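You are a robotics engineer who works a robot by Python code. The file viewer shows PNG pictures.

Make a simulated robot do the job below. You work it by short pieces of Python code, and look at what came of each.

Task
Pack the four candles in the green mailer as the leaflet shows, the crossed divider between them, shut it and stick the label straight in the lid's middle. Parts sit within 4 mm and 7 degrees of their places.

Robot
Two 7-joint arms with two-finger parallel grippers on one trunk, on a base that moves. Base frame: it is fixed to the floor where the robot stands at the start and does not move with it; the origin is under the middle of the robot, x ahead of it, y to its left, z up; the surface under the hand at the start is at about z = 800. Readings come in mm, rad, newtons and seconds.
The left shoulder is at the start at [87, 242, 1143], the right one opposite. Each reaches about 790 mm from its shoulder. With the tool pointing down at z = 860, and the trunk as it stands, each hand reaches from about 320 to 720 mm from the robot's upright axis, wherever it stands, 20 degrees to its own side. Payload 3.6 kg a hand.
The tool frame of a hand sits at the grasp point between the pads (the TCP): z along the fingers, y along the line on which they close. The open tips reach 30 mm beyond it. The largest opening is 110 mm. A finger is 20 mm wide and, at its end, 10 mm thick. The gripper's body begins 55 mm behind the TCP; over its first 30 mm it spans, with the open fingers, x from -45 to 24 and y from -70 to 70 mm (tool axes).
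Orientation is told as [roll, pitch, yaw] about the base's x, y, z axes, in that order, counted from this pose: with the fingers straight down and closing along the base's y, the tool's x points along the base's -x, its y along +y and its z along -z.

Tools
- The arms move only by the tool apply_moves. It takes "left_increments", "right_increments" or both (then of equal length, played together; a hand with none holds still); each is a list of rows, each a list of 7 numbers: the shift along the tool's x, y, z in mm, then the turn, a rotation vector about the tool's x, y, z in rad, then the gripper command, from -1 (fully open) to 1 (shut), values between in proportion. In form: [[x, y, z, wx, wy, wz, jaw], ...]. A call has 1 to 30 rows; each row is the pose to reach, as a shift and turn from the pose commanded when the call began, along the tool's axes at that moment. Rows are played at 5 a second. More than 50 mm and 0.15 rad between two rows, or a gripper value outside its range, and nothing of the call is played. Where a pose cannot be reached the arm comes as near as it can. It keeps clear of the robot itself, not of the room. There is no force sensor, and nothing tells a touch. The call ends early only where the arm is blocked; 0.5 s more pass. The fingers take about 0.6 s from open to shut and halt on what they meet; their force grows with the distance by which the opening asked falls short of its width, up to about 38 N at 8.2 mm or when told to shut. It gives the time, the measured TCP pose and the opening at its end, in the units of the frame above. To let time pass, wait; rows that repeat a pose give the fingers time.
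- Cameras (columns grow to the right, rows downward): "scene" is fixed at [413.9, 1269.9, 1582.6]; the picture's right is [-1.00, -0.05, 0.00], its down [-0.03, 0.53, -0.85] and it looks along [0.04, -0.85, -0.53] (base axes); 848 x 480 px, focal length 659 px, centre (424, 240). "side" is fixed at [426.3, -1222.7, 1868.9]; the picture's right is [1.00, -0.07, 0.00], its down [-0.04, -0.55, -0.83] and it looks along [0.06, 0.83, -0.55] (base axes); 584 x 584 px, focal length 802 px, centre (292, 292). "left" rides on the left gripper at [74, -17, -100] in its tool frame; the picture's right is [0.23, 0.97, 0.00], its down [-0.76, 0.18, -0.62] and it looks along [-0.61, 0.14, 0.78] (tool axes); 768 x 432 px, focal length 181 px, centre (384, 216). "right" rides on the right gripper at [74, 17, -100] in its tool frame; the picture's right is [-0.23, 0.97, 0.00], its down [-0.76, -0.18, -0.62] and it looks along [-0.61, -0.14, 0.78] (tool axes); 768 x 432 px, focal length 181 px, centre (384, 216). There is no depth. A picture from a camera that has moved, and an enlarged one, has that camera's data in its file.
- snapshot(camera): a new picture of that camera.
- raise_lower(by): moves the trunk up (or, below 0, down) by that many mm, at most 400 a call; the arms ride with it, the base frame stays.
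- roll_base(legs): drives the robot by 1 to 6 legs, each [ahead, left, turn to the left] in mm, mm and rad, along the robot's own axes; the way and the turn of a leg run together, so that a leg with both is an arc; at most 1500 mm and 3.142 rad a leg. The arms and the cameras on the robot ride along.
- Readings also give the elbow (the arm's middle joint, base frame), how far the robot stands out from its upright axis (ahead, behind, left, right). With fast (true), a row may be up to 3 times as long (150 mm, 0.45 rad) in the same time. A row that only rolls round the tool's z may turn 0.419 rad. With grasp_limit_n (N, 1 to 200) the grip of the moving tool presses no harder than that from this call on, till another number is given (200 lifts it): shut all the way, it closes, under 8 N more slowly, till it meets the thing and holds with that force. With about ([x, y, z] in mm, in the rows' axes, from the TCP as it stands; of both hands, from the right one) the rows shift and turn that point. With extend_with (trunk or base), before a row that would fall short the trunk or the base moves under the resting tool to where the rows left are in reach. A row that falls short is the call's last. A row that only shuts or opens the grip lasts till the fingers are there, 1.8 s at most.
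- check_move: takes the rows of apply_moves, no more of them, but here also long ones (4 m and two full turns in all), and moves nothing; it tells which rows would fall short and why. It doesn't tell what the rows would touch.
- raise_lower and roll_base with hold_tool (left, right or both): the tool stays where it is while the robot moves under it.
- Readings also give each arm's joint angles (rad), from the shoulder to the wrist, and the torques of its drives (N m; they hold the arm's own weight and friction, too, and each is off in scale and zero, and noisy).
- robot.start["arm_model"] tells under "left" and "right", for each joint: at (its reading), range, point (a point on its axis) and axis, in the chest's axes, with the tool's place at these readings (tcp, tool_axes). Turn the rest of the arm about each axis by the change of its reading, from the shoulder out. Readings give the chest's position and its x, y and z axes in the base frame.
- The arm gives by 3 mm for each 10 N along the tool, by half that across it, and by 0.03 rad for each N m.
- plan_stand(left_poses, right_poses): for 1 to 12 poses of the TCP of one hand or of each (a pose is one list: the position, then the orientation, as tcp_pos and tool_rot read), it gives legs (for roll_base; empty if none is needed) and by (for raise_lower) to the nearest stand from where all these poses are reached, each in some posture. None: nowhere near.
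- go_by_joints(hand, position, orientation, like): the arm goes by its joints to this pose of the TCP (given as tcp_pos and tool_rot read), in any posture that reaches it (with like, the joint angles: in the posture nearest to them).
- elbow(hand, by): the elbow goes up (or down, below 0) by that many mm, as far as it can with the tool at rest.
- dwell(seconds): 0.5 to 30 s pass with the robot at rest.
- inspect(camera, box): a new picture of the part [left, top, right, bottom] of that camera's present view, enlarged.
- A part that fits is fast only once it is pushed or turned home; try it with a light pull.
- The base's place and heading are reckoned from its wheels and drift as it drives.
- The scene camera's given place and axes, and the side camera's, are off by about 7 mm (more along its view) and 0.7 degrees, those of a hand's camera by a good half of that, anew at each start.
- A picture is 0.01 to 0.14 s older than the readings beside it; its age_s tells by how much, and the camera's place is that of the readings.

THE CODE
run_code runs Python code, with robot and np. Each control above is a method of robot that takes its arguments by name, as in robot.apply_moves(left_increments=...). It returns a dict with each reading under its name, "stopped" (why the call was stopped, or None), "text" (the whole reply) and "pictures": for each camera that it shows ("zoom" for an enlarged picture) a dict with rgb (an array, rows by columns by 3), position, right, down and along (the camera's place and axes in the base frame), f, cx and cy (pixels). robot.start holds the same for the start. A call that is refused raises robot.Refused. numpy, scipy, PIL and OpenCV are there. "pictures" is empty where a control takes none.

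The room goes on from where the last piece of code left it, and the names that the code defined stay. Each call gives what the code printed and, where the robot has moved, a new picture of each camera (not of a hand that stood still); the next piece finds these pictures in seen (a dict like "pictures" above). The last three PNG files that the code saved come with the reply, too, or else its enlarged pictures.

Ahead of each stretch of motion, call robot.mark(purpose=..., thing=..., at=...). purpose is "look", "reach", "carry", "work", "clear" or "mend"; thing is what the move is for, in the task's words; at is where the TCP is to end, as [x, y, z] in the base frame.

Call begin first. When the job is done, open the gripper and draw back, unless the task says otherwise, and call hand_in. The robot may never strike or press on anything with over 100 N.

Request:
begin()

```text
The code runs in /workdir/runs/start0.
time: 0.0
left_tcp_pos: [309.7, 336.6, 1058.2]
left_tool_rot: [-0.001, 0.002, 0.002]
left_finger_gap: 110.1
left_joint angles: [1.473, 1.477, -0.81, 2.435, 2.861, -2.431, 1.941]
left_joint torques: [5.41, 1.96, 4.47, -1.72, 0.02, 0.0, 0.01]
left_elbow: [143.0, 547.4, 1151.0]
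right_tcp_pos: [474.6, -25.5, 1047.0]
right_tool_rot: [-0.002, -0.001, -0.001]
right_finger_gap: 110.1
right_joint angles: [2.042, 0.281, -1.625, 1.635, 2.464, -1.923, 1.969]
right_joint torques: [14.9, -0.68, 8.25, -0.26, 0.06, 0.05, 0.11]
right_elbow: [383.9, -302.0, 1224.0]
trunk travel left (down, up): [-259.0, 504.0]
robot x, y, heading: [-1.8, -1.1, 0.005]
stands out: [531.0, 270.0, 618.0, 358.0]
chest position: [68.5, -0.1, 1147.4]
chest axes: [[0.9824, 0.0, -0.1868], [0.0, 1.0, -0.0002], [0.1868, 0.0002, 0.9824]]
at 0 s; pictures: scene, right, left, side
```

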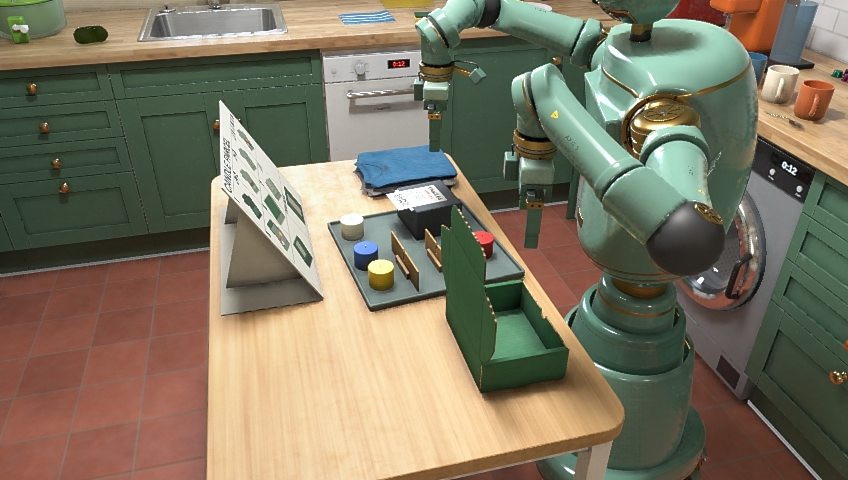

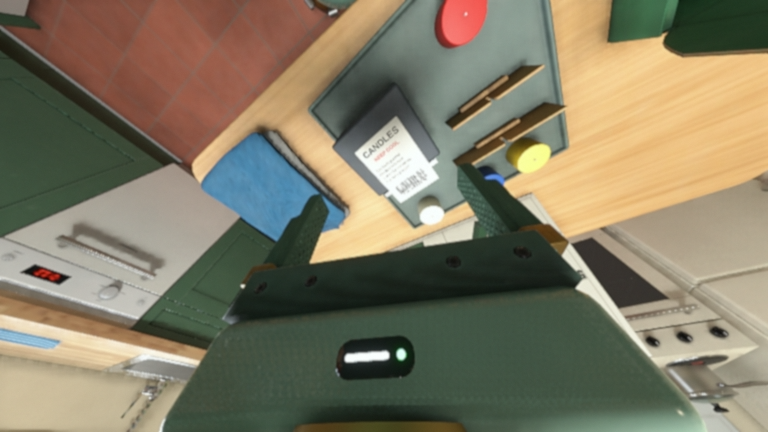

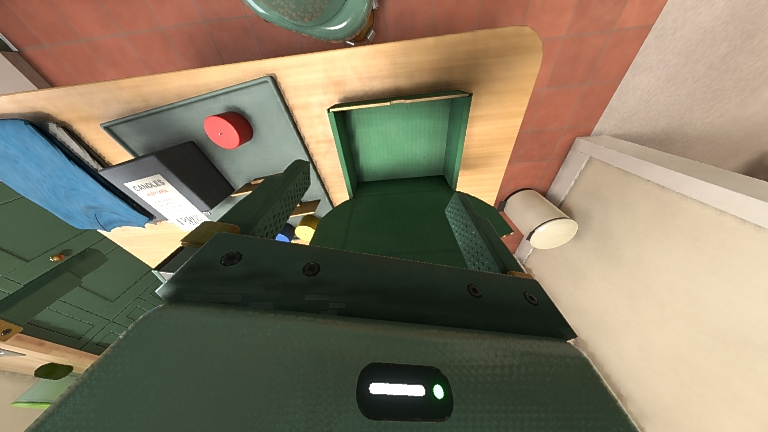

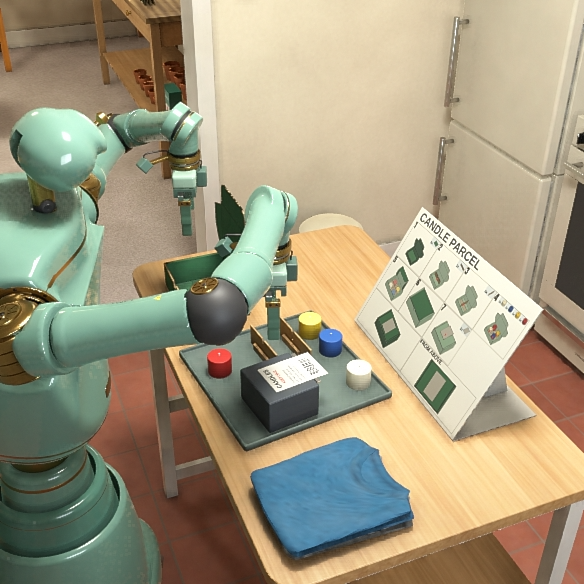

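```python
from PIL import Image
import cv2, json
print(robot.start.keys())
print(robot.start['arm_model'])
def zoom(cam, box, name):
    r = robot.inspect(camera=cam, box=box)
    p = r['pictures']['zoom']
    Image.fromarray(p['rgb']).save(name)
    print(name, p['rgb'].shape, {k:v for k,v in p.items() if k!='rgb'})
    return p
z1=zoom('side',[350,195,550,445],'a.png')
z2=zoom('scene',[200,90,340,320],'b.png')
z3=zoom('side',[170,290,400,460],'c.png')
```

```text
dict_keys(['stopped', 'text', 'time', 'left_tcp_pos', 'left_tool_rot', 'left_finger_gap', 'left_joint angles', 'left_joint torques', 'left_elbow', 'right_tcp_pos', 'right_tool_rot', 'right_finger_gap', 'right_joint angles', 'right_joint torques', 'right_elbow', 'trunk travel left (down, up)', 'robot x, y, heading', 'stands out', 'chest position', 'chest axes', 'pictures', 'arm_model'])
{'left': {'at': [1.47306, 1.47602, -0.81053, 2.43421, 2.8599, -2.43089, 1.94046], 'range': [[-1.15192, 2.96706], [-0.40143, 2.56563], [-2.56563, 2.56563], [0.03491, 2.51327], [-2.86234, 2.86234], [-2.86234, 2.86234], [-3.00197, 3.00197]], 'point': [[19.4, 173.5, 0.2], [19.4, 241.5, 0.2], [28.2, 334.7, -0.6], [71.6, 550.1, 15.4], [131.2, 493.6, 66.4], [217.1, 336.7, 146.1], [227.4, 336.7, 92.1]], 'axis': [[0.0, -1.0, -0.0002], [0.097, -0.0002, 0.9953], [-0.0941, -0.9955, 0.009], [0.6126, -0.0651, -0.7877], [-0.4385, 0.8012, -0.4071], [-0.8871, 0.3117, 0.3404], [-0.187, -0.0002, 0.9824]], 'slides': [False, False, False, False, False, False, False], 'tcp': [252.6, 336.8, -40.5], 'tool_axes': [[-0.9824, -0.0012, -0.187], [-0.0013, 1.0, 0.0], [0.187, 0.0002, -0.9824]]}, 'right': {'at': [2.04116, 0.28065, -1.6242, 1.6345, 2.46423, -1.92318, 1.96908], 'range': [[-1.15192, 2.96706], [-0.40143, 2.56563], [-2.56563, 2.56563], [0.03491, 2.51327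], [-2.86234, 2.86234], [-2.86234, 2.86234], [-3.00197, 3.00197]], 'point': [[19.4, -173.9, 0.2], [19.4, -241.9, 0.1], [99.5, -267.8, 40.9], [294.4, -300.3, 138.4], [339.7, -216.7, 155.9], [381.9, -25.7, 165.7], [392.3, -25.7, 111.7]], 'axis': [[0.0, -1.0, -0.0002], [0.4537, 0.0002, -0.8911], [0.8563, -0.2769, 0.4359], [-0.4399, 0.0511, 0.8966], [0.2155, 0.9752, 0.0501], [0.8778, 0.3364, -0.3411], [0.1881, 0.0001, -0.9821]], 'slides': [False, False, False, False, False, False, False], 'tcp': [417.7, -25.7, -20.9], 'tool_axes': [[-0.9821, -0.0008, -0.1881], [-0.0008, 1.0, 0.0], [0.1881, 0.0001, -0.9821]]}}
a.png (584, 584, 3) {'position': array([  426.3, -1222.7,  1868.9]), 'right': array([ 0.9976, -0.0687,  0.    ]), 'down': array([-0.038 , -0.5514, -0.8334]), 'along': array([ 0.0573,  0.8314, -0.5527]), 'f': 1874.1, 'cx': -77.1, 'cy': 226.6, 'age_s': 0.034}
b.png (480, 848, 3) {'position': array([ 413.9, 1269.9, 1582.6]), 'right': array([-0.9987, -0.0519,  0.    ]), 'down': array([-0.0276,  0.5314, -0.8467]), 'along': array([ 0.0439, -0.8455, -0.5321]), 'f': 1376.1, 'cx': 745.4, 'cy': 313.0, 'age_s': 0.059}
c.png (584, 584, 3) {'position': array([  426.3, -1222.7,  1868.9]), 'right': array([ 0.9976, -0.0687,  0.    ]), 'down': array([-0.038 , -0.5514, -0.8334]), 'along': array([ 0.0573,  0.8314, -0.5527]), 'f': 2037.1, 'cx': 309.8, 'cy': 81.3, 'age_s': 0.034}
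at 0 s; pictures: a.png, b.png, c.png
```

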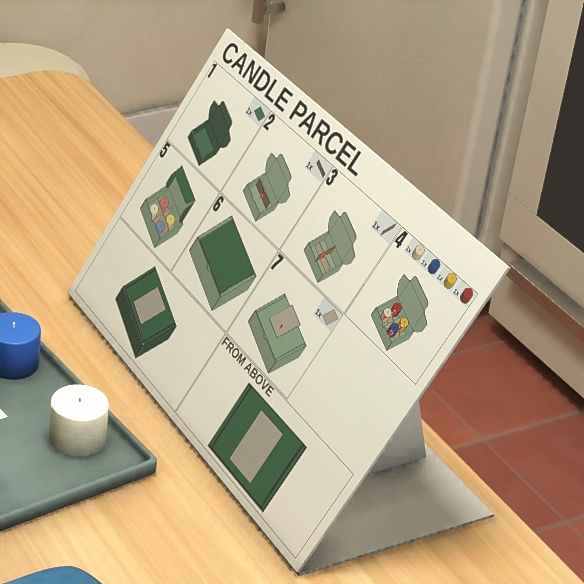

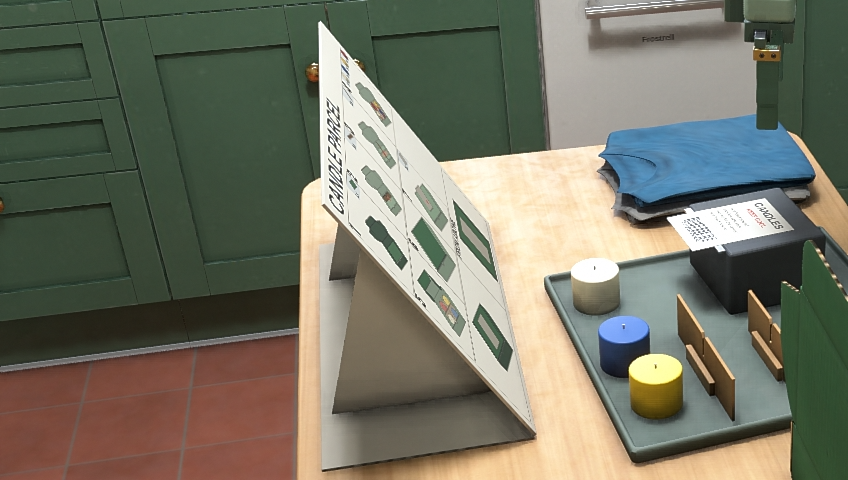

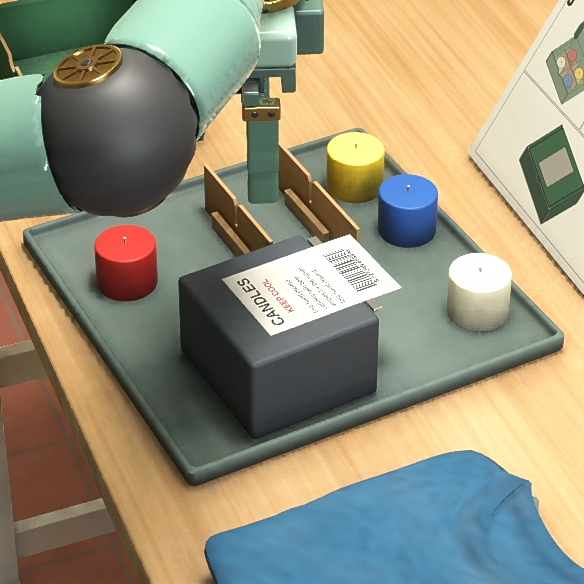

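```python
def zz(cam, box):
    r = robot.inspect(camera=cam, box=box)
    return r['pictures']['zoom']
def ray(p,u,v):
    d = np.array(p['along'])+np.array(p['right'])*(u-p['cx'])/p['f']+np.array(p['down'])*(v-p['cy'])/p['f']
    return np.array(p['position'],float), d/np.linalg.norm(d)
def proj(p,X):
    X=np.array(X,float)-p['position']
    z=X@np.array(p['along'])
    return np.stack([p['cx']+p['f']*(X@np.array(p['right']))/z, p['cy']+p['f']*(X@np.array(p['down']))/z],-1)
def onz(p,u,v,z):
    o,d=ray(p,u,v); return o+d*(z-o[2])/d[2]
def tri(*obs):
    A=np.zeros((3,3));b=np.zeros(3)
    rs=[ray(*o) for o in obs]
    for o,d in rs:
        M=np.eye(3)-np.outer(d,d);A+=M;b+=M@o
    X=np.linalg.solve(A,b)
    return X,[round(float(np.linalg.norm(np.cross(X-o,d))),1) for o,d in rs]
S0=robot.start['pictures']
side=S0['side'];scene=S0['scene']
# leaflet corners in z1
cs=np.array([[227,29],[509,269],[299,573],[69,294]],float)
cs_side=(cs-[z1['cx'],z1['cy']])*side['f']/z1['f']+[side['cx'],side['cy']]
print(cs_side)
W,H=2000,1600
Hm=cv2.getPerspectiveTransform(np.float32([[0,0],[W,0],[W,H],[0,H]]),np.float32(cs_side))
out=np.zeros((H,W,3),np.uint8)
for x0 in (350,430,510):
  for y0 in (195,275,355):
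    p=zz('side',[x0-5 if x0<500 else 487,y0,(x0-5 if x0<500 else 487)+97,y0+97])
    k=p['f']/side['f']
    A=np.array([[k,0,p['cx']-k*side['cx']],[0,k,p['cy']-k*side['cy']],[0,0,1]])
    w=cv2.warpPerspective(p['rgb'],A@Hm,(W,H),flags=cv2.INTER_CUBIC|cv2.WARP_INVERSE_MAP)
    m=cv2.warpPerspective(np.pad(np.ones((576,576),np.uint8),4),A@Hm,(W,H),flags=cv2.INTER_NEAREST|cv2.WARP_INVERSE_MAP)
    out[m>0]=w[m>0]
Image.fromarray(out).save('leaf.png')
Image.fromarray(out[150:700,:]).save('leaf1.png')
Image.fromarray(out[600:1100,:1600]).save('leaf2.png')
```

```text
[[422.1848514  207.40767302]
 [542.90871885 310.15139   ]
 [453.00796649 440.29343151]
 [354.54523771 320.85386052]]
at 0 s; pictures: leaf.png, leaf1.png, leaf2.png
```

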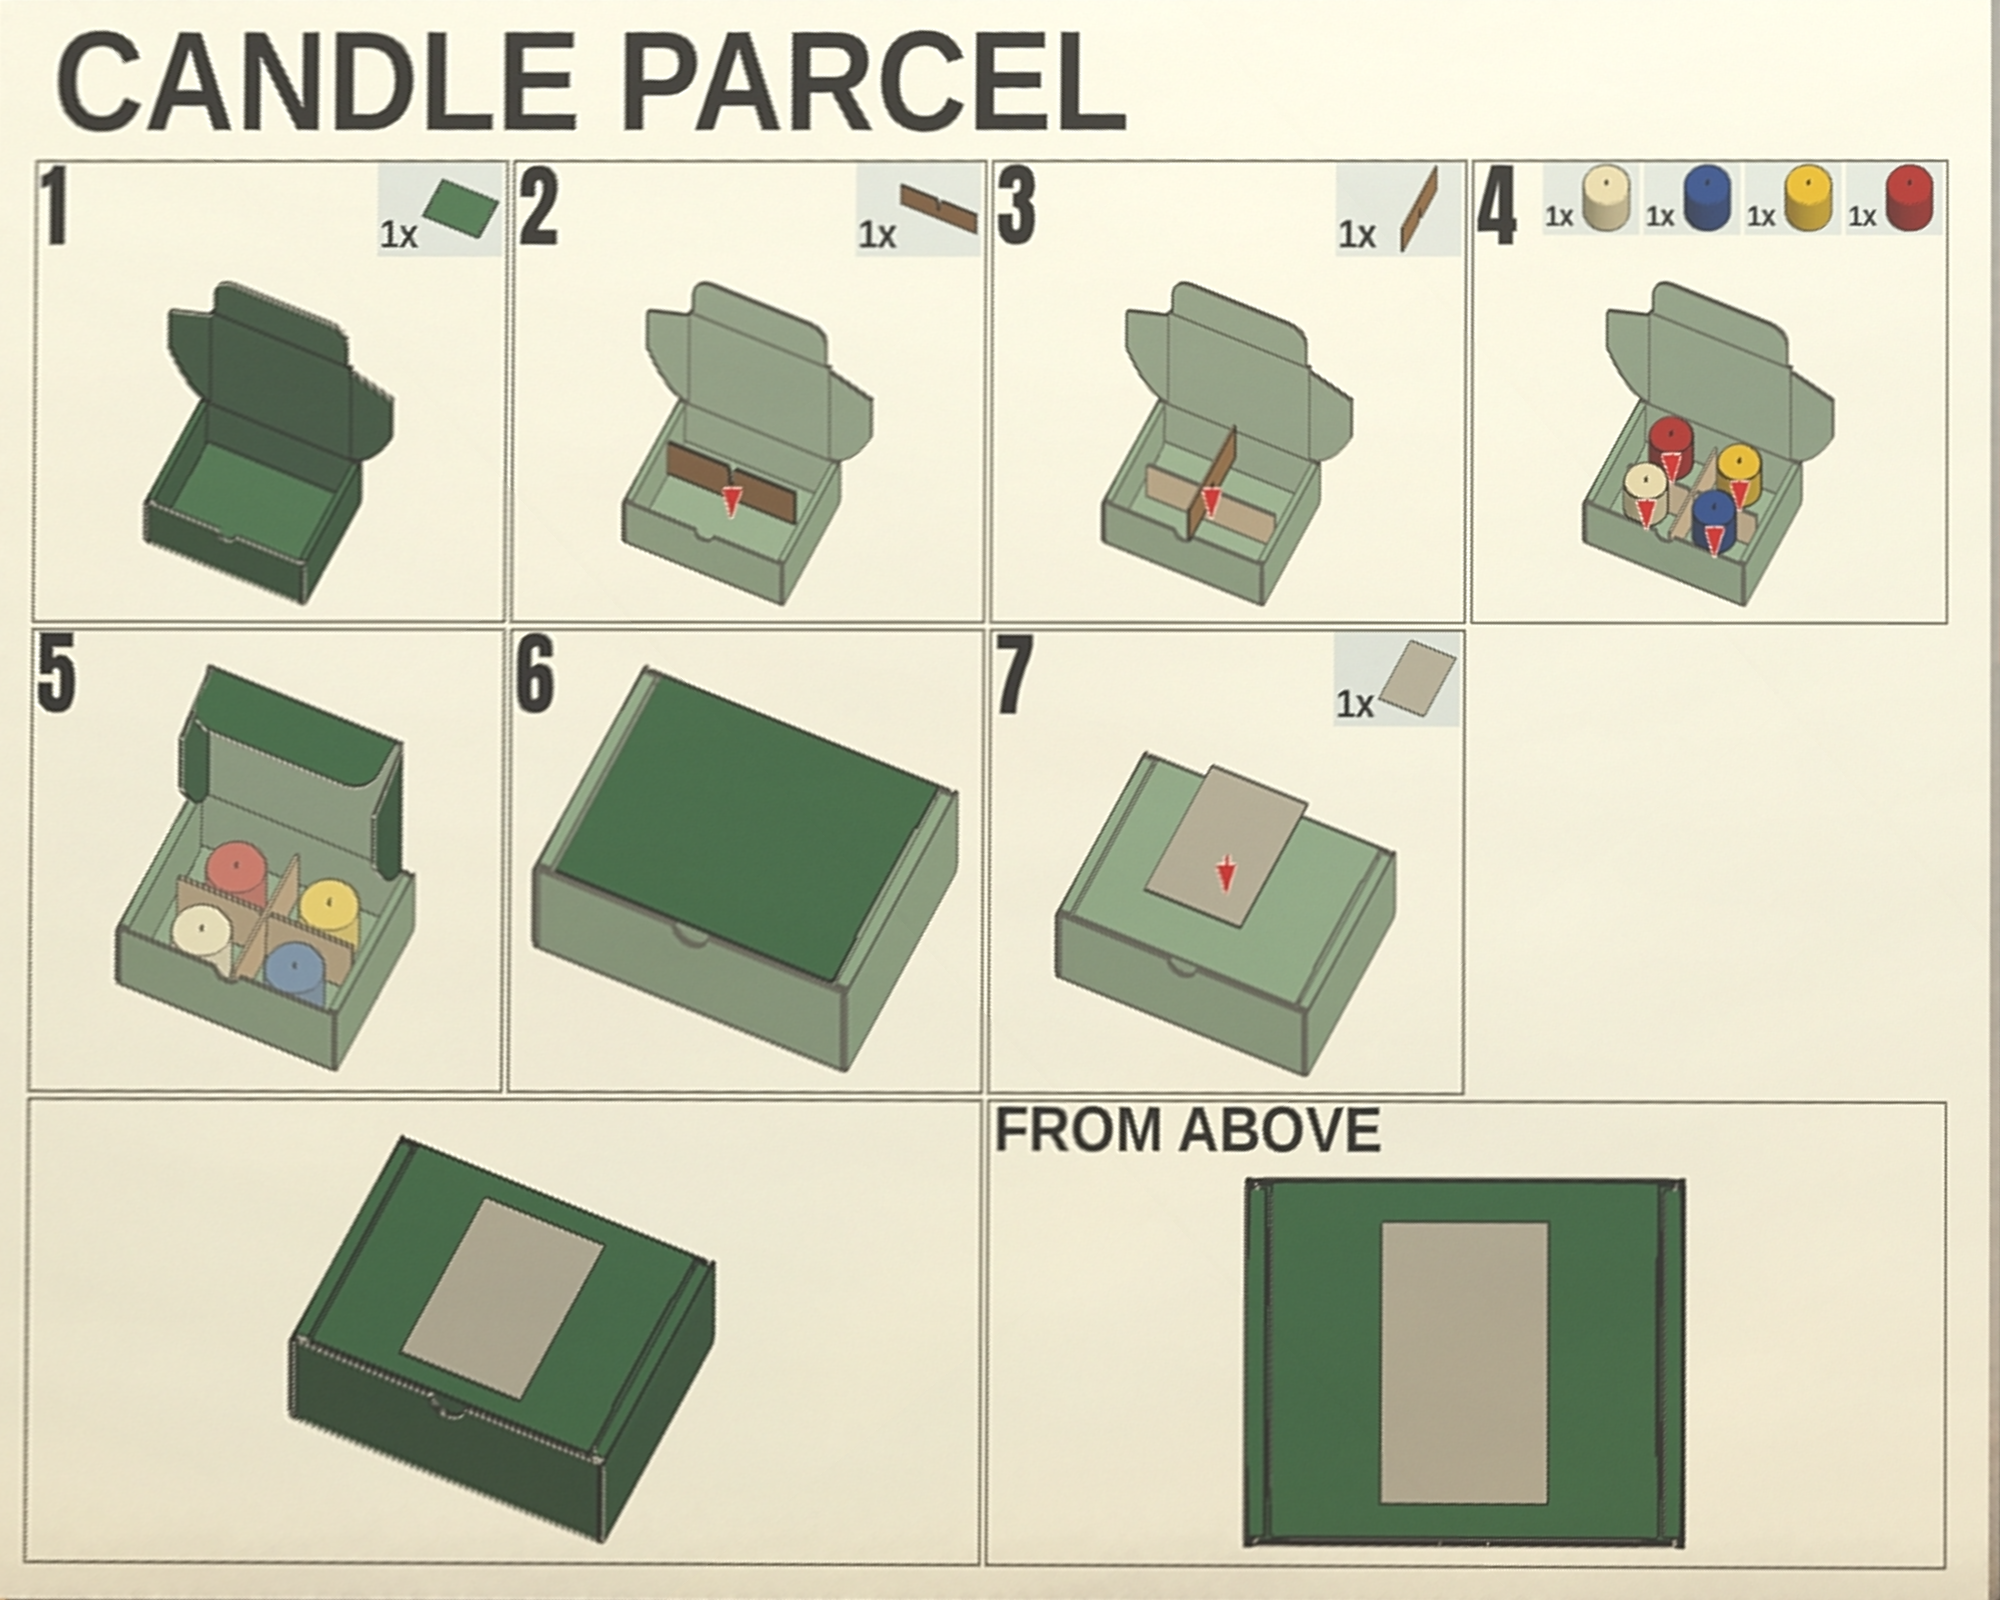

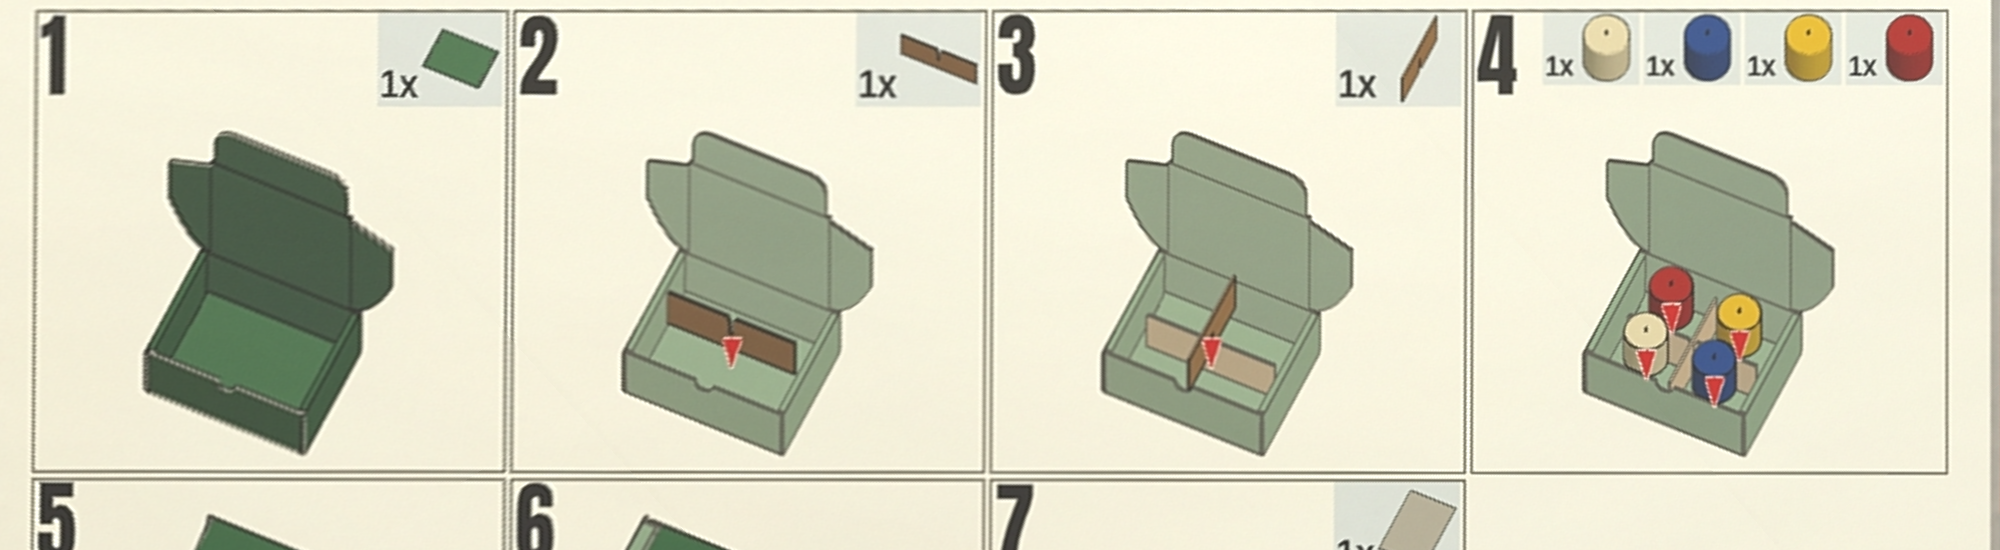

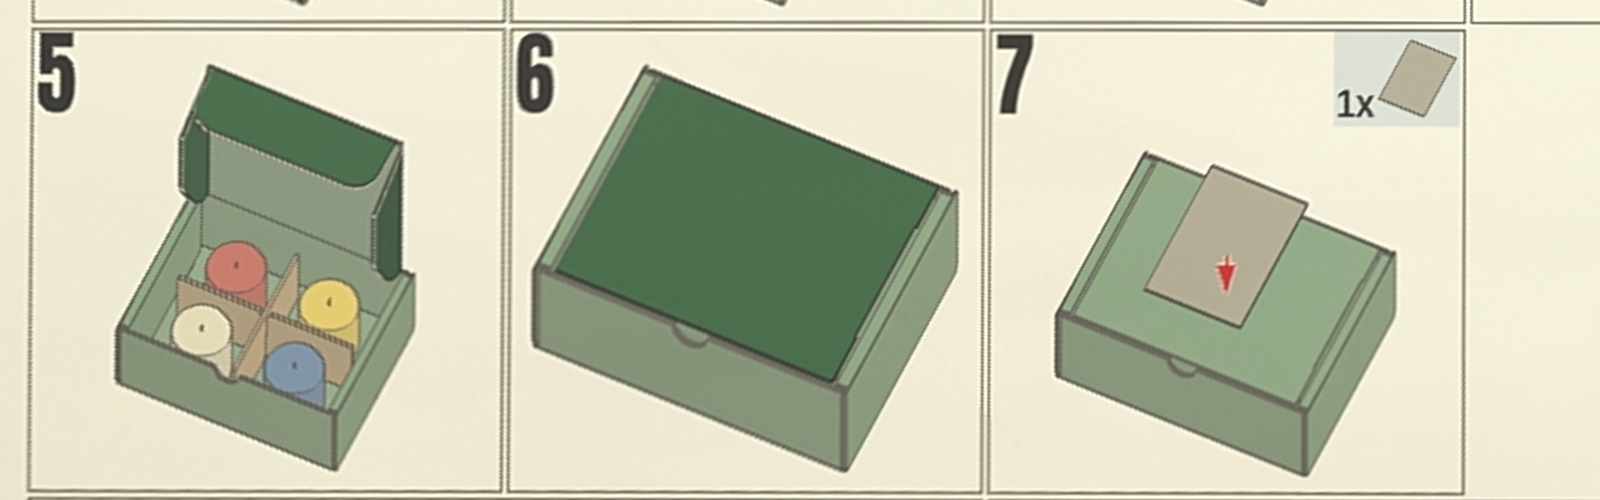

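```python
def zs(cam,box,name):
    p=zz(cam,box); Image.fromarray(p['rgb']).save(name); return p
zA=zs('scene',[420,195,600,405],'a.png')
zB=zs('scene',[320,170,530,315],'b.png')
zC=zs('left',[290,70,530,280],'c.png')
for p in (zA,zB,zC): print({k:v for k,v in p.items() if k!='rgb'})
```

```text
{'position': array([ 413.9, 1269.9, 1582.6]), 'right': array([-0.9987, -0.0519,  0.    ]), 'down': array([-0.0276,  0.5314, -0.8467]), 'along': array([ 0.0439, -0.8455, -0.5321]), 'f': 1507.2, 'cx': 227.4, 'cy': 102.9, 'age_s': 0.059}
{'position': array([ 413.9, 1269.9, 1582.6]), 'right': array([-0.9987, -0.0519,  0.    ]), 'down': array([-0.0276,  0.5314, -0.8467]), 'along': array([ 0.0439, -0.8455, -0.5321]), 'f': 2182.8, 'cx': 420.7, 'cy': 231.7, 'age_s': 0.059}
{'position': array([ 234.7,  319.2, 1158.5]), 'right': array([-0.228 ,  0.9737,  0.0015]), 'down': array([0.7617, 0.1775, 0.6231]), 'along': array([ 0.6065,  0.1432, -0.7821]), 'f': 372.9, 'cx': 330.5, 'cy': 300.3, 'age_s': 0.032}
at 0 s; pictures: a.png, b.png, c.png
```

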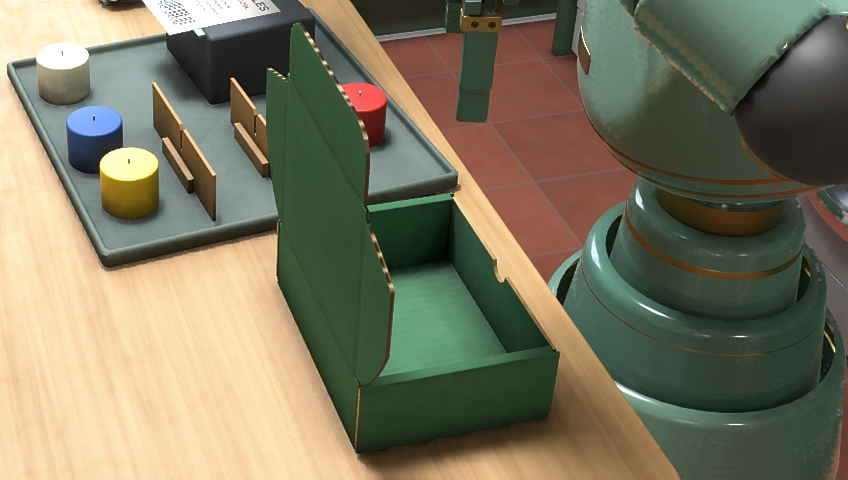

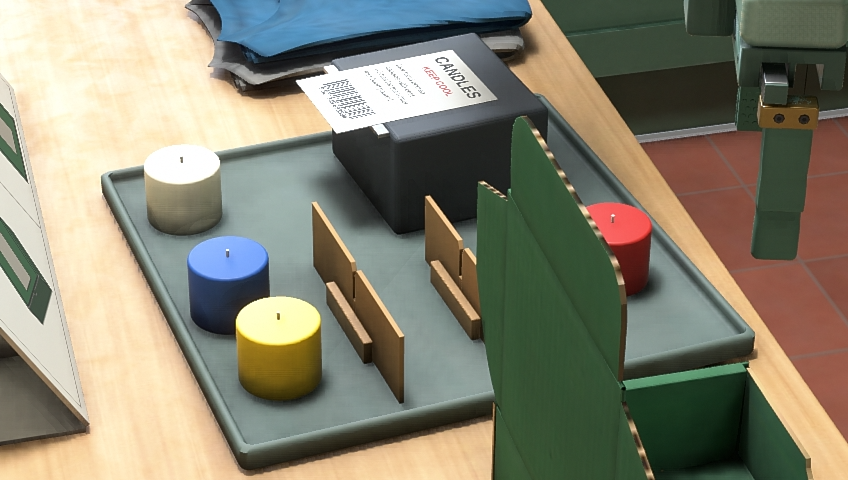

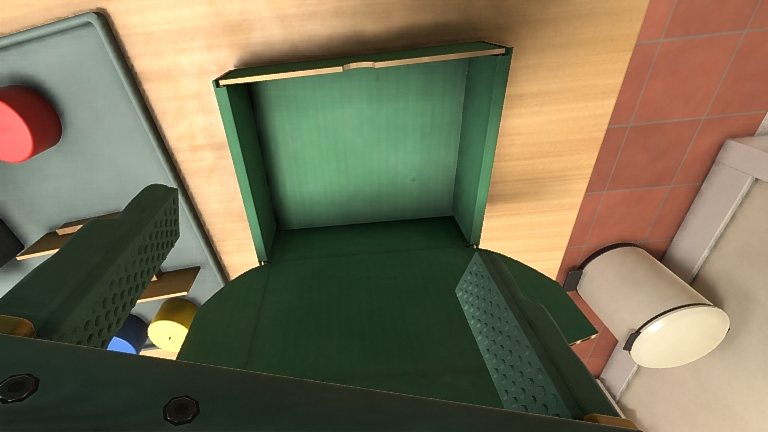

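```python
zD=zs('scene',[375,222,465,297],'a.png')
zE=zs('side',[235,300,335,400],'b.png')
zF=zs('right',[420,40,590,190],'c.png')
for p in (zD,zE,zF): print({k:v for k,v in p.items() if k!='rgb'})
```

```text
{'position': array([ 413.9, 1269.9, 1582.6]), 'right': array([-0.9987, -0.0519,  0.    ]), 'down': array([-0.0276,  0.5314, -0.8467]), 'along': array([ 0.0439, -0.8455, -0.5321]), 'f': 4220.1, 'cx': 449.6, 'cy': 115.2, 'age_s': 0.059}
{'position': array([  426.3, -1222.7,  1868.9]), 'right': array([ 0.9976, -0.0687,  0.    ]), 'down': array([-0.038 , -0.5514, -0.8334]), 'along': array([ 0.0573,  0.8314, -0.5527]), 'f': 4685.2, 'cx': 332.9, 'cy': -46.7, 'age_s': 0.034}
{'position': array([ 401.9,   -6.4, 1147.3]), 'right': array([ 2.266e-01,  9.740e-01, -3.000e-04]), 'down': array([ 0.7616, -0.1769,  0.6235]), 'along': array([ 0.6072, -0.1415, -0.7818]), 'f': 522.1, 'cx': 35.5, 'cy': 506.9, 'age_s': 0.024}
at 0 s; pictures: a.png, b.png, c.png
```

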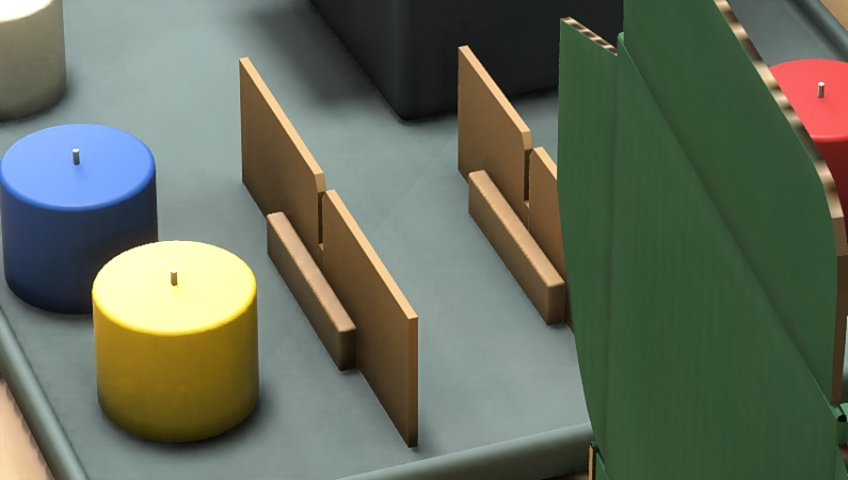

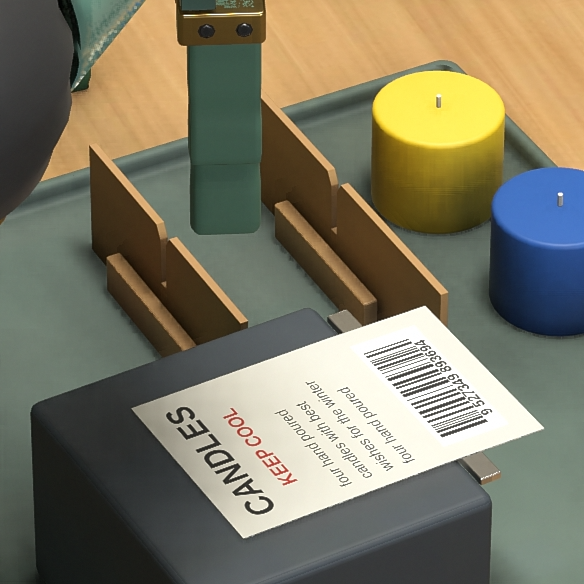

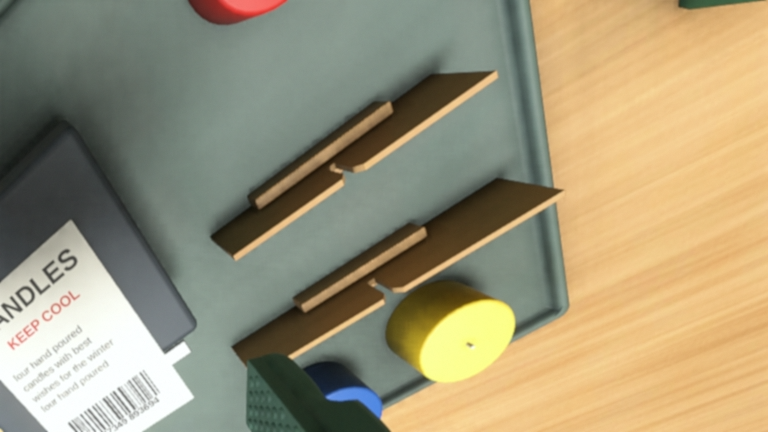

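```python
np.set_printoptions(precision=1,suppress=True)
T=lambda n,*o: print(n,*tri(*o))
T('yellow',(zD,174,272),(zE,439,95),(zF,471,345))
T('blue',(zD,76,150),(zE,560,193))
T('long far top',(zD,244,58),(zE,444,293))
T('long near top',(zD,414,318),(zF,562,191))
T('long near bot',(zD,414,446),(zF,499,179))
T('long far bot',(zD,244,181),(zF,234,347))
T('short far top',(zD,463,46),(zE,245,323),(zF,236,258))
T('short near top',(zE,92,146),(zF,497,74))
T('short near bot',(zE,93,247),(zF,433,74))
T('short far bot',(zD,461,168),(zF,212,237))
T('box front right top',(zA,453,195),(zC,214,82))
T('box front left top',(zA,558,351),(zC,512,47))
T('box back left top',(zA,359,384),(zC,479,248))
T('label',(zB,296,80),(zE,543,429))
T('label',(zB,335,133),(zE,426,306),(zF,193,397))
T('label',(zB,497,99),(zE,132,408),(zF,72,220))
T('label',(zB,452,50),(zE,246,538))
zG=zs('left',[90,60,340,260],'a.png')
zH=zs('side',[150,170,300,320],'b.png')
zI=zs('right',[300,0,600,240],'c.png')
```

```text
yellow [561.7 206.3 856.1] [8.3, 3.6, 6.6]
blue [597.7 138.6 854.5] [5.2, 5.2]
long far top [549.6  81.4 855.6] [5.9, 5.9]
long near top [486.7 229.4 857.9] [8.4, 8.4]
long near bot [487.2 231.7 811.7] [8.8, 8.8]
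long far bot [550.7  90.4 815.6] [7.4, 7.4]
short far top [482.   74.7 857.5] [10.5, 4.9, 9.0]
short near top [438.1 191.3 848.6] [4.3, 4.3]
short near bot [437.2 191.5 801.3] [4.2, 4.2]
short far bot [480.4  78.2 814.3] [8.8, 8.8]
box front right top [287.7 253.4 862.8] [6.9, 6.9]
box front left top [225.1 442.7 860.9] [4.3, 4.3]
box back left top [367.4 489.3 867.5] [4.1, 4.1]
label [571.9 -30.4 883.9] [6.0, 6.0]
label [542.   44.1 885.3] [8.9, 5.2, 7.4]
label [440.6  -4.  884.9] [11.4, 4.5, 9.4]
label [469.7 -78.  884.3] [7.6, 7.6]
at 0 s; pictures: a.png, b.png, c.png
```

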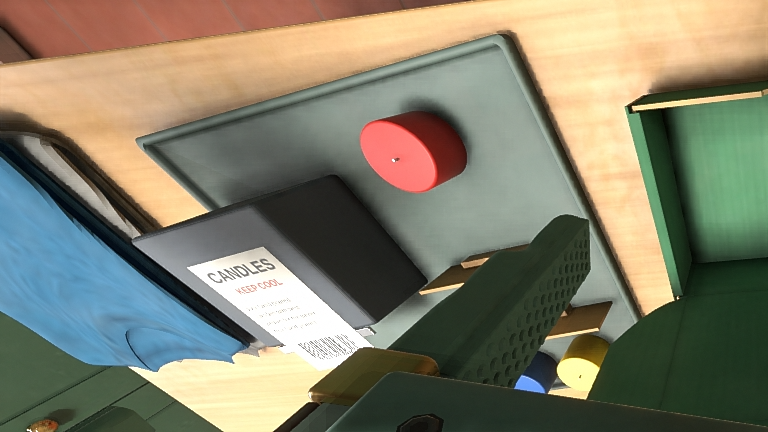

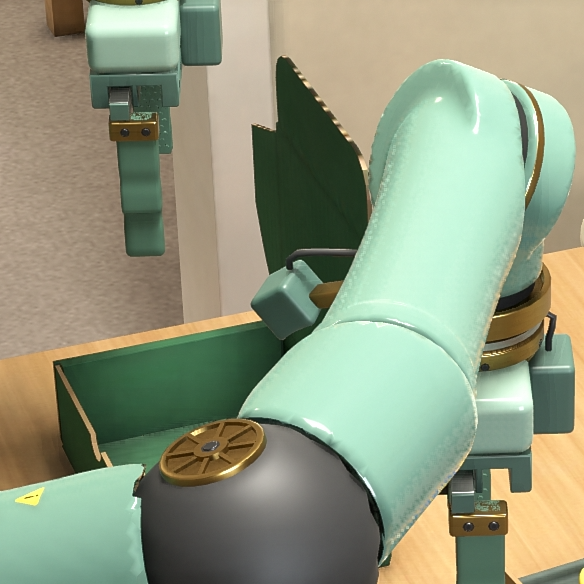

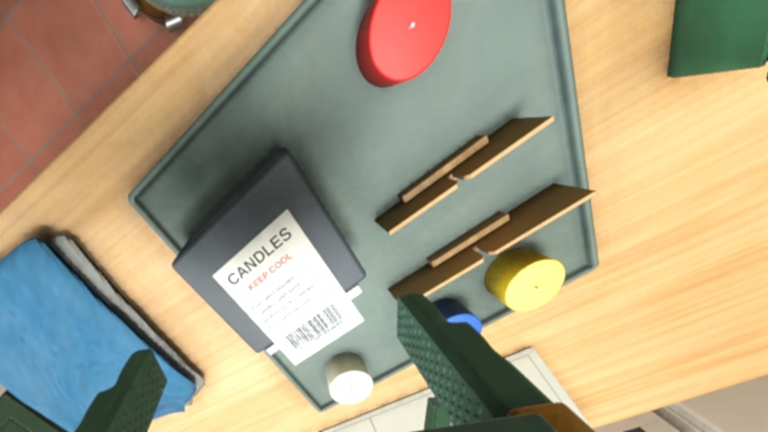

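```python
zJ=zs('scene',[464,170,605,250],'a.png')
zK=zs('scene',[365,78,506,158],'b.png')
zL=zs('side',[135,145,233,243],'c.png')
from scipy.spatial.transform import Rotation as Rot
R0=np.diag([-1.,1,-1])
def Rtool(rpy): return Rot.from_euler('xyz',rpy).as_matrix()@R0
for h,p in (('left',zJ),('right',zK),('left',zL),('right',zE)):
    P=np.array(robot.start[h+'_tcp_pos']);R=Rtool(robot.start[h+'_tool_rot'])
    print(h,[proj(p,P+R@np.array([x,y,30])) for y in (-65,65) for x in (-10,10)])
```

```text
left [array([269.3, 216. ]), array([339.4, 217.5]), array([298.8, 461.2]), array([376.4, 463.1])]
right [array([355.1, 302.4]), array([409.5, 303.6]), array([334.9, 451.6]), array([393.7, 453. ])]
left [array([348.3, 540.7]), array([291.8, 542.5]), array([359.2, 371.6]), array([306. , 373.2])]
right [array([267.8, 229.3]), array([201.7, 232.1]), array([245.4, -10.1]), array([183.9,  -7.7])]
at 0 s; pictures: a.png, b.png, c.png
```

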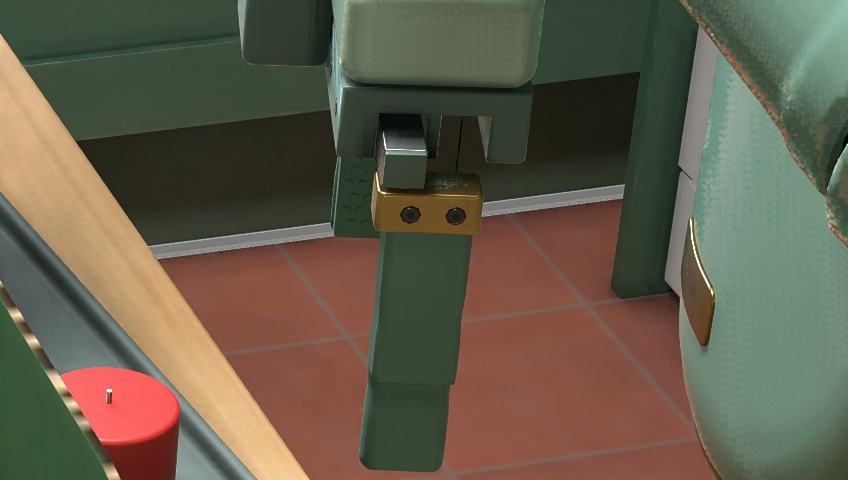

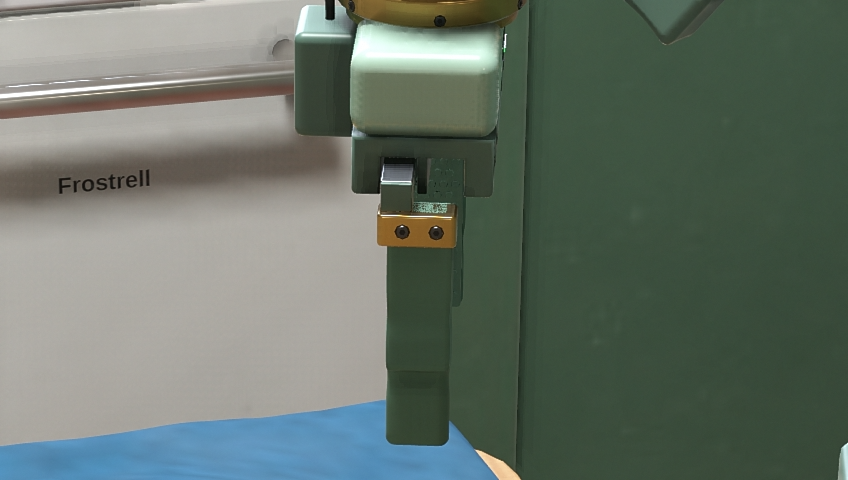

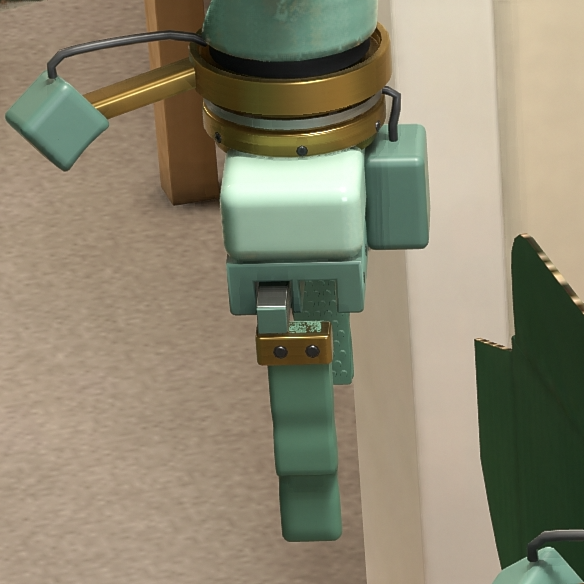

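```python
zM=zs('scene',[454,320,595,400],'a.png')
zN=zs('scene',[424,255,565,335],'b.png')
zO=zs('scene',[410,200,551,280],'c.png')
```

```text
at 0 s; pictures: a.png, b.png, c.png
```

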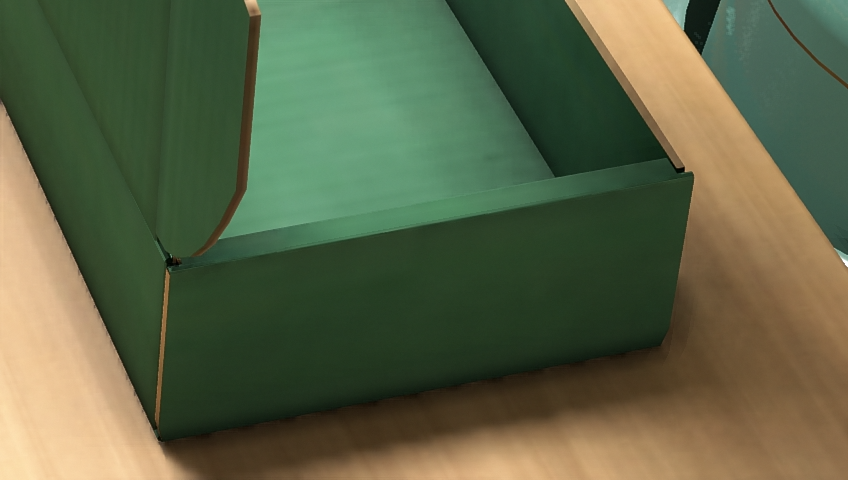

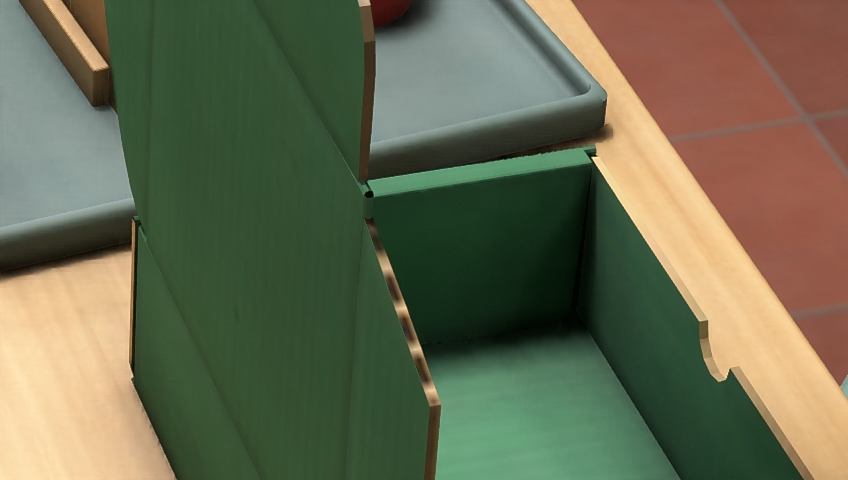

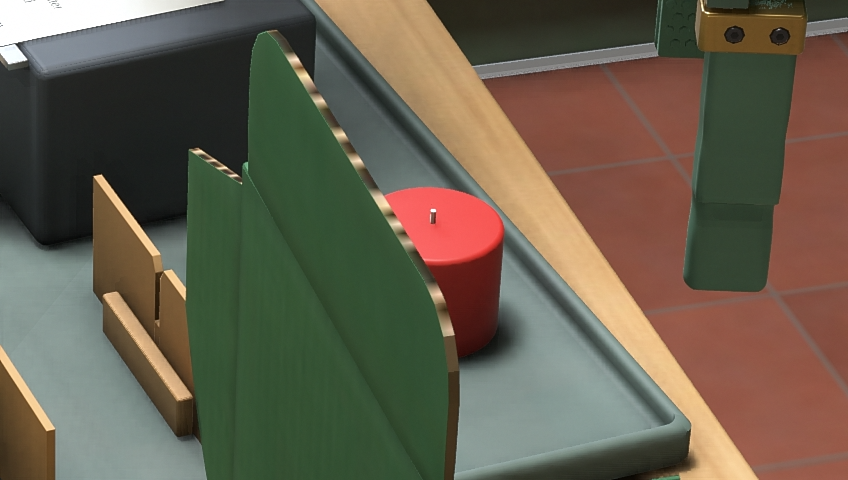

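```python
zP=zs('left',[310,80,490,181],'a.png')
zQ=zs('left',[335,150,525,257],'b.png')
zR=zs('side',[155,215,253,313],'c.png')
```

```text
at 0 s; pictures: a.png, b.png, c.png
```

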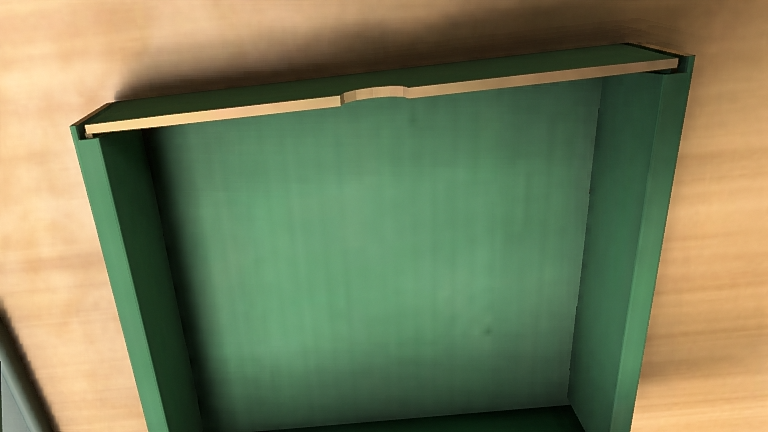

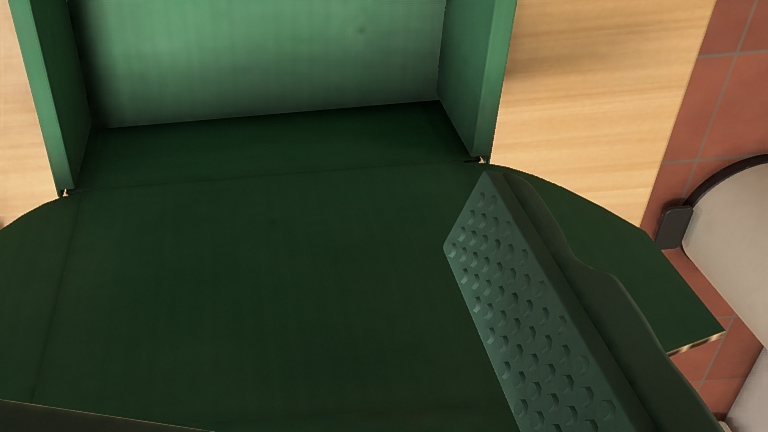

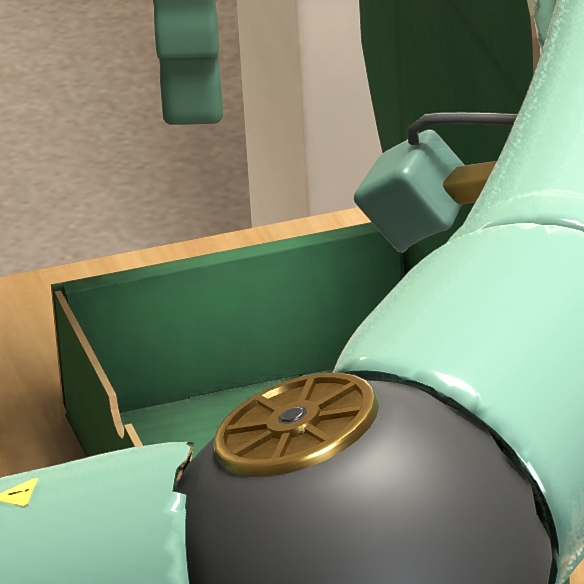

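```python
from scipy.optimize import least_squares
CAMS=['scene','side','left','right']
for p,c in [(z1,'side'),(z2,'scene'),(z3,'side'),(zA,'scene'),(zB,'scene'),(zC,'left'),(zD,'scene'),(zE,'side'),(zF,'right'),(zG,'left'),(zH,'side'),(zI,'right'),(zJ,'scene'),(zK,'scene'),(zL,'side'),(zM,'scene'),(zN,'scene'),(zO,'scene'),(zP,'left'),(zQ,'left'),(zR,'side')]: p['cam']=c
for c in CAMS: S0[c]['cam']=c
CORR={c:np.zeros(6) for c in CAMS}
def campose(p,corr=None):
    k=(corr or CORR)[p['cam']]
    R=np.array([p['right'],p['down'],p['along']],float).T
    U,_,Vt=np.linalg.svd(R);R=U@Vt
    return np.array(p['position'],float)+R@k[3:], R@Rot.from_rotvec(k[:3]).as_matrix()
def ray(p,u,v):
    o,R=campose(p); d=R@np.array([(u-p['cx'])/p['f'],(v-p['cy'])/p['f'],1]); return o,d/np.linalg.norm(d)
def proj(p,X,corr=None):
    o,R=campose(p,corr); Y=(np.array(X,float)-o)@R
    return np.stack([p['cx']+p['f']*Y[...,0]/Y[...,2],p['cy']+p['f']*Y[...,1]/Y[...,2]],-1)
def zz(cam,box):
    p=robot.inspect(camera=cam,box=box)['pictures']['zoom'];p['cam']=cam;return p
OBS={}
def add(n,*o): OBS.setdefault(n,[]).extend(o)
add('yellow',(zD,174,272),(zE,439,95),(zF,471,345),(zG,580,377))
add('blue',(zD,76,150),(zE,560,193))
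add('red',(zO,433,210),(zG,394,160),(zI,412,25),(z3,125,238))
add('white',(zB,182,157),(z3,481,268),(zI,351,388))
add('Lft',(zD,244,58),(zE,444,293))
add('Lnt',(zD,414,318),(zF,562,191),(zG,612,301))
add('Lnb',(zD,413,446),(zF,499,179))
add('Sft',(zD,463,46),(zE,245,323),(zF,236,258))
add('Snt',(zE,92,146),(zF,497,74))
add('bFR',(zN,596,147),(zP,70,126))
add('bFL',(zM,693,173),(zP,695,55),(zR,52,285))
add('bBL',(zM,170,271),(zQ,489,163))
add('bBR',(zN,136,217),(zQ,58,196))
add('notchR',(zN,703,321),(zP,341,101))
add('notchL',(zN,735,368),(zP,408,92),(zR,116,399))
add('wingLtop',(zN,434,405),(zQ,724,333),(zL,477,340))
add('lab1',(zB,296,80),(zE,543,429),(zI,296,365))
add('lab2',(zB,335,133),(zE,426,306),(zF,193,397))
add('lab3',(zB,497,99),(zE,132,408),(zF,72,220),(zG,265,247))
add('lab4',(zB,452,50),(zE,246,538),(zG,188,267),(zI,213,276))
PL=np.array(robot.start['left_tcp_pos']);RL=Rtool(robot.start['left_tool_rot'])
PR=np.array(robot.start['right_tcp_pos']);RR=Rtool(robot.start['right_tool_rot'])
# tool marks: (pic,u,v,P,R,kind,sign,gap)
TOBS=[(zJ,401.5,470.5,PL,RL,'tip',1,110),(zJ,433,215.5,PL,RL,'scr',1,110),(zK,417.5,445,PR,RR,'tip',1,110),(zK,419,232.5,PR,RR,'scr',1,110),
(zL,312,541,PL,RL,'tip',-1,110),(zL,296.5,351.5,PL,RL,'scr',-1,110),(zE,224.5,233,PR,RR,'tip',-1,110),(zE,225,30.5,PR,RR,'scr',-1,110)]
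PT={}
def BA(verbose=True):
    global CORR,TM
    names=list(OBS)
    x0=np.concatenate([np.concatenate([CORR[c] for c in CAMS]),[9.3,29.3,14,-48]]+[tri(*OBS[n])[0] for n in names])
    def res(x,det=False):
        corr={c:x[6*i:6*i+6] for i,c in enumerate(CAMS)};r=[];D=[]
        for c in CAMS:
            s=np.array([.009]*3+[5,5,9]) if c in CAMS[:2] else np.array([.005]*3+[2.5,2.5,4])
            r+=list(corr[c]/s)
        tm=x[24:28]; r+=list((tm-[9.3,29.3,14,-48])/[1,1,10,10])
        def e(p,u,v,X,n):
            dist=np.linalg.norm(X-p['position'])
            d=(proj(p,X,corr)-[u,v]); mm=d*dist/p['f']
            D.append((n,p['cam'],mm.round(1)))
            return list(mm/np.hypot(0.5,1.0*dist/p['f']))
        for i,n in enumerate(names):
            for p,u,v in OBS[n]: r+=e(p,u,v,x[28+3*i:31+3*i],n)
        for p,u,v,P,R,k,s,g in TOBS:
            q=tm[:2] if k=='tip' else tm[2:]
            r+=e(p,u,v,P+R@np.array([0,s*(g/2+q[0]),q[1]]),k)
        return D if det else np.array(r)
    s=least_squares(res,x0,loss='soft_l1',x_scale='jac')
    CORR={c:s.x[6*i:6*i+6] for i,c in enumerate(CAMS)};TM=s.x[24:28]
    for i,n in enumerate(names): PT[n]=s.x[28+3*i:31+3*i]
    for c in CAMS: print(c,np.degrees(CORR[c][:3]).round(2).tolist(),CORR[c][3:])
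    print('tm',TM,'cost',s.cost)
    print([d for d in res(s.x,True) if np.abs(d[2]).max()>1.2])
    if verbose:
        for n in names: print(n,PT[n])
BA()
```

```text
scene [-0.14, -0.36, -0.55] [-7.6 -3.9 16.8]
side [0.09, 0.08, -0.28] [0.4 0.6 2.9]
left [-0.15, -0.64, -0.01] [0.3 0.  6.8]
right [-0.07, 0.04, -0.13] [-6.2 -0.2 -3.2]
tm [  9.3  29.2  16.2 -49.2] cost 50.014207377837984
[('white', 'right', array([0.2, 1.6])), ('Lnt', 'left', array([-13.7,  27.7]))]
yellow [567.7 207.6 854.9]
blue [606.4 143.  855.6]
red [370.8  86.1 855.4]
white [651.7  31.7 854.1]
Lft [559.1  85.4 856.4]
Lnt [493.3 228.3 855.4]
Lnb [493.7 229.5 809.5]
Sft [488.2  73.3 856.4]
Snt [437.9 184.3 854.4]
bFR [297.8 249.4 862.7]
bFL [235.5 437.9 863.8]
bBL [376.4 485.  863.6]
bBR [438.3 296.1 863.6]
notchR [271.7 334.1 862.3]
notchL [264.7 354.5 861.8]
wingLtop [362.6 522.1 980. ]
lab1 [582.1 -24.5 883.6]
lab2 [549.   43.6 883.3]
lab3 [447.   -6.5 884.3]
lab4 [480.7 -74.8 884.3]
at 0 s; pictures: none, as the robot has not moved
```

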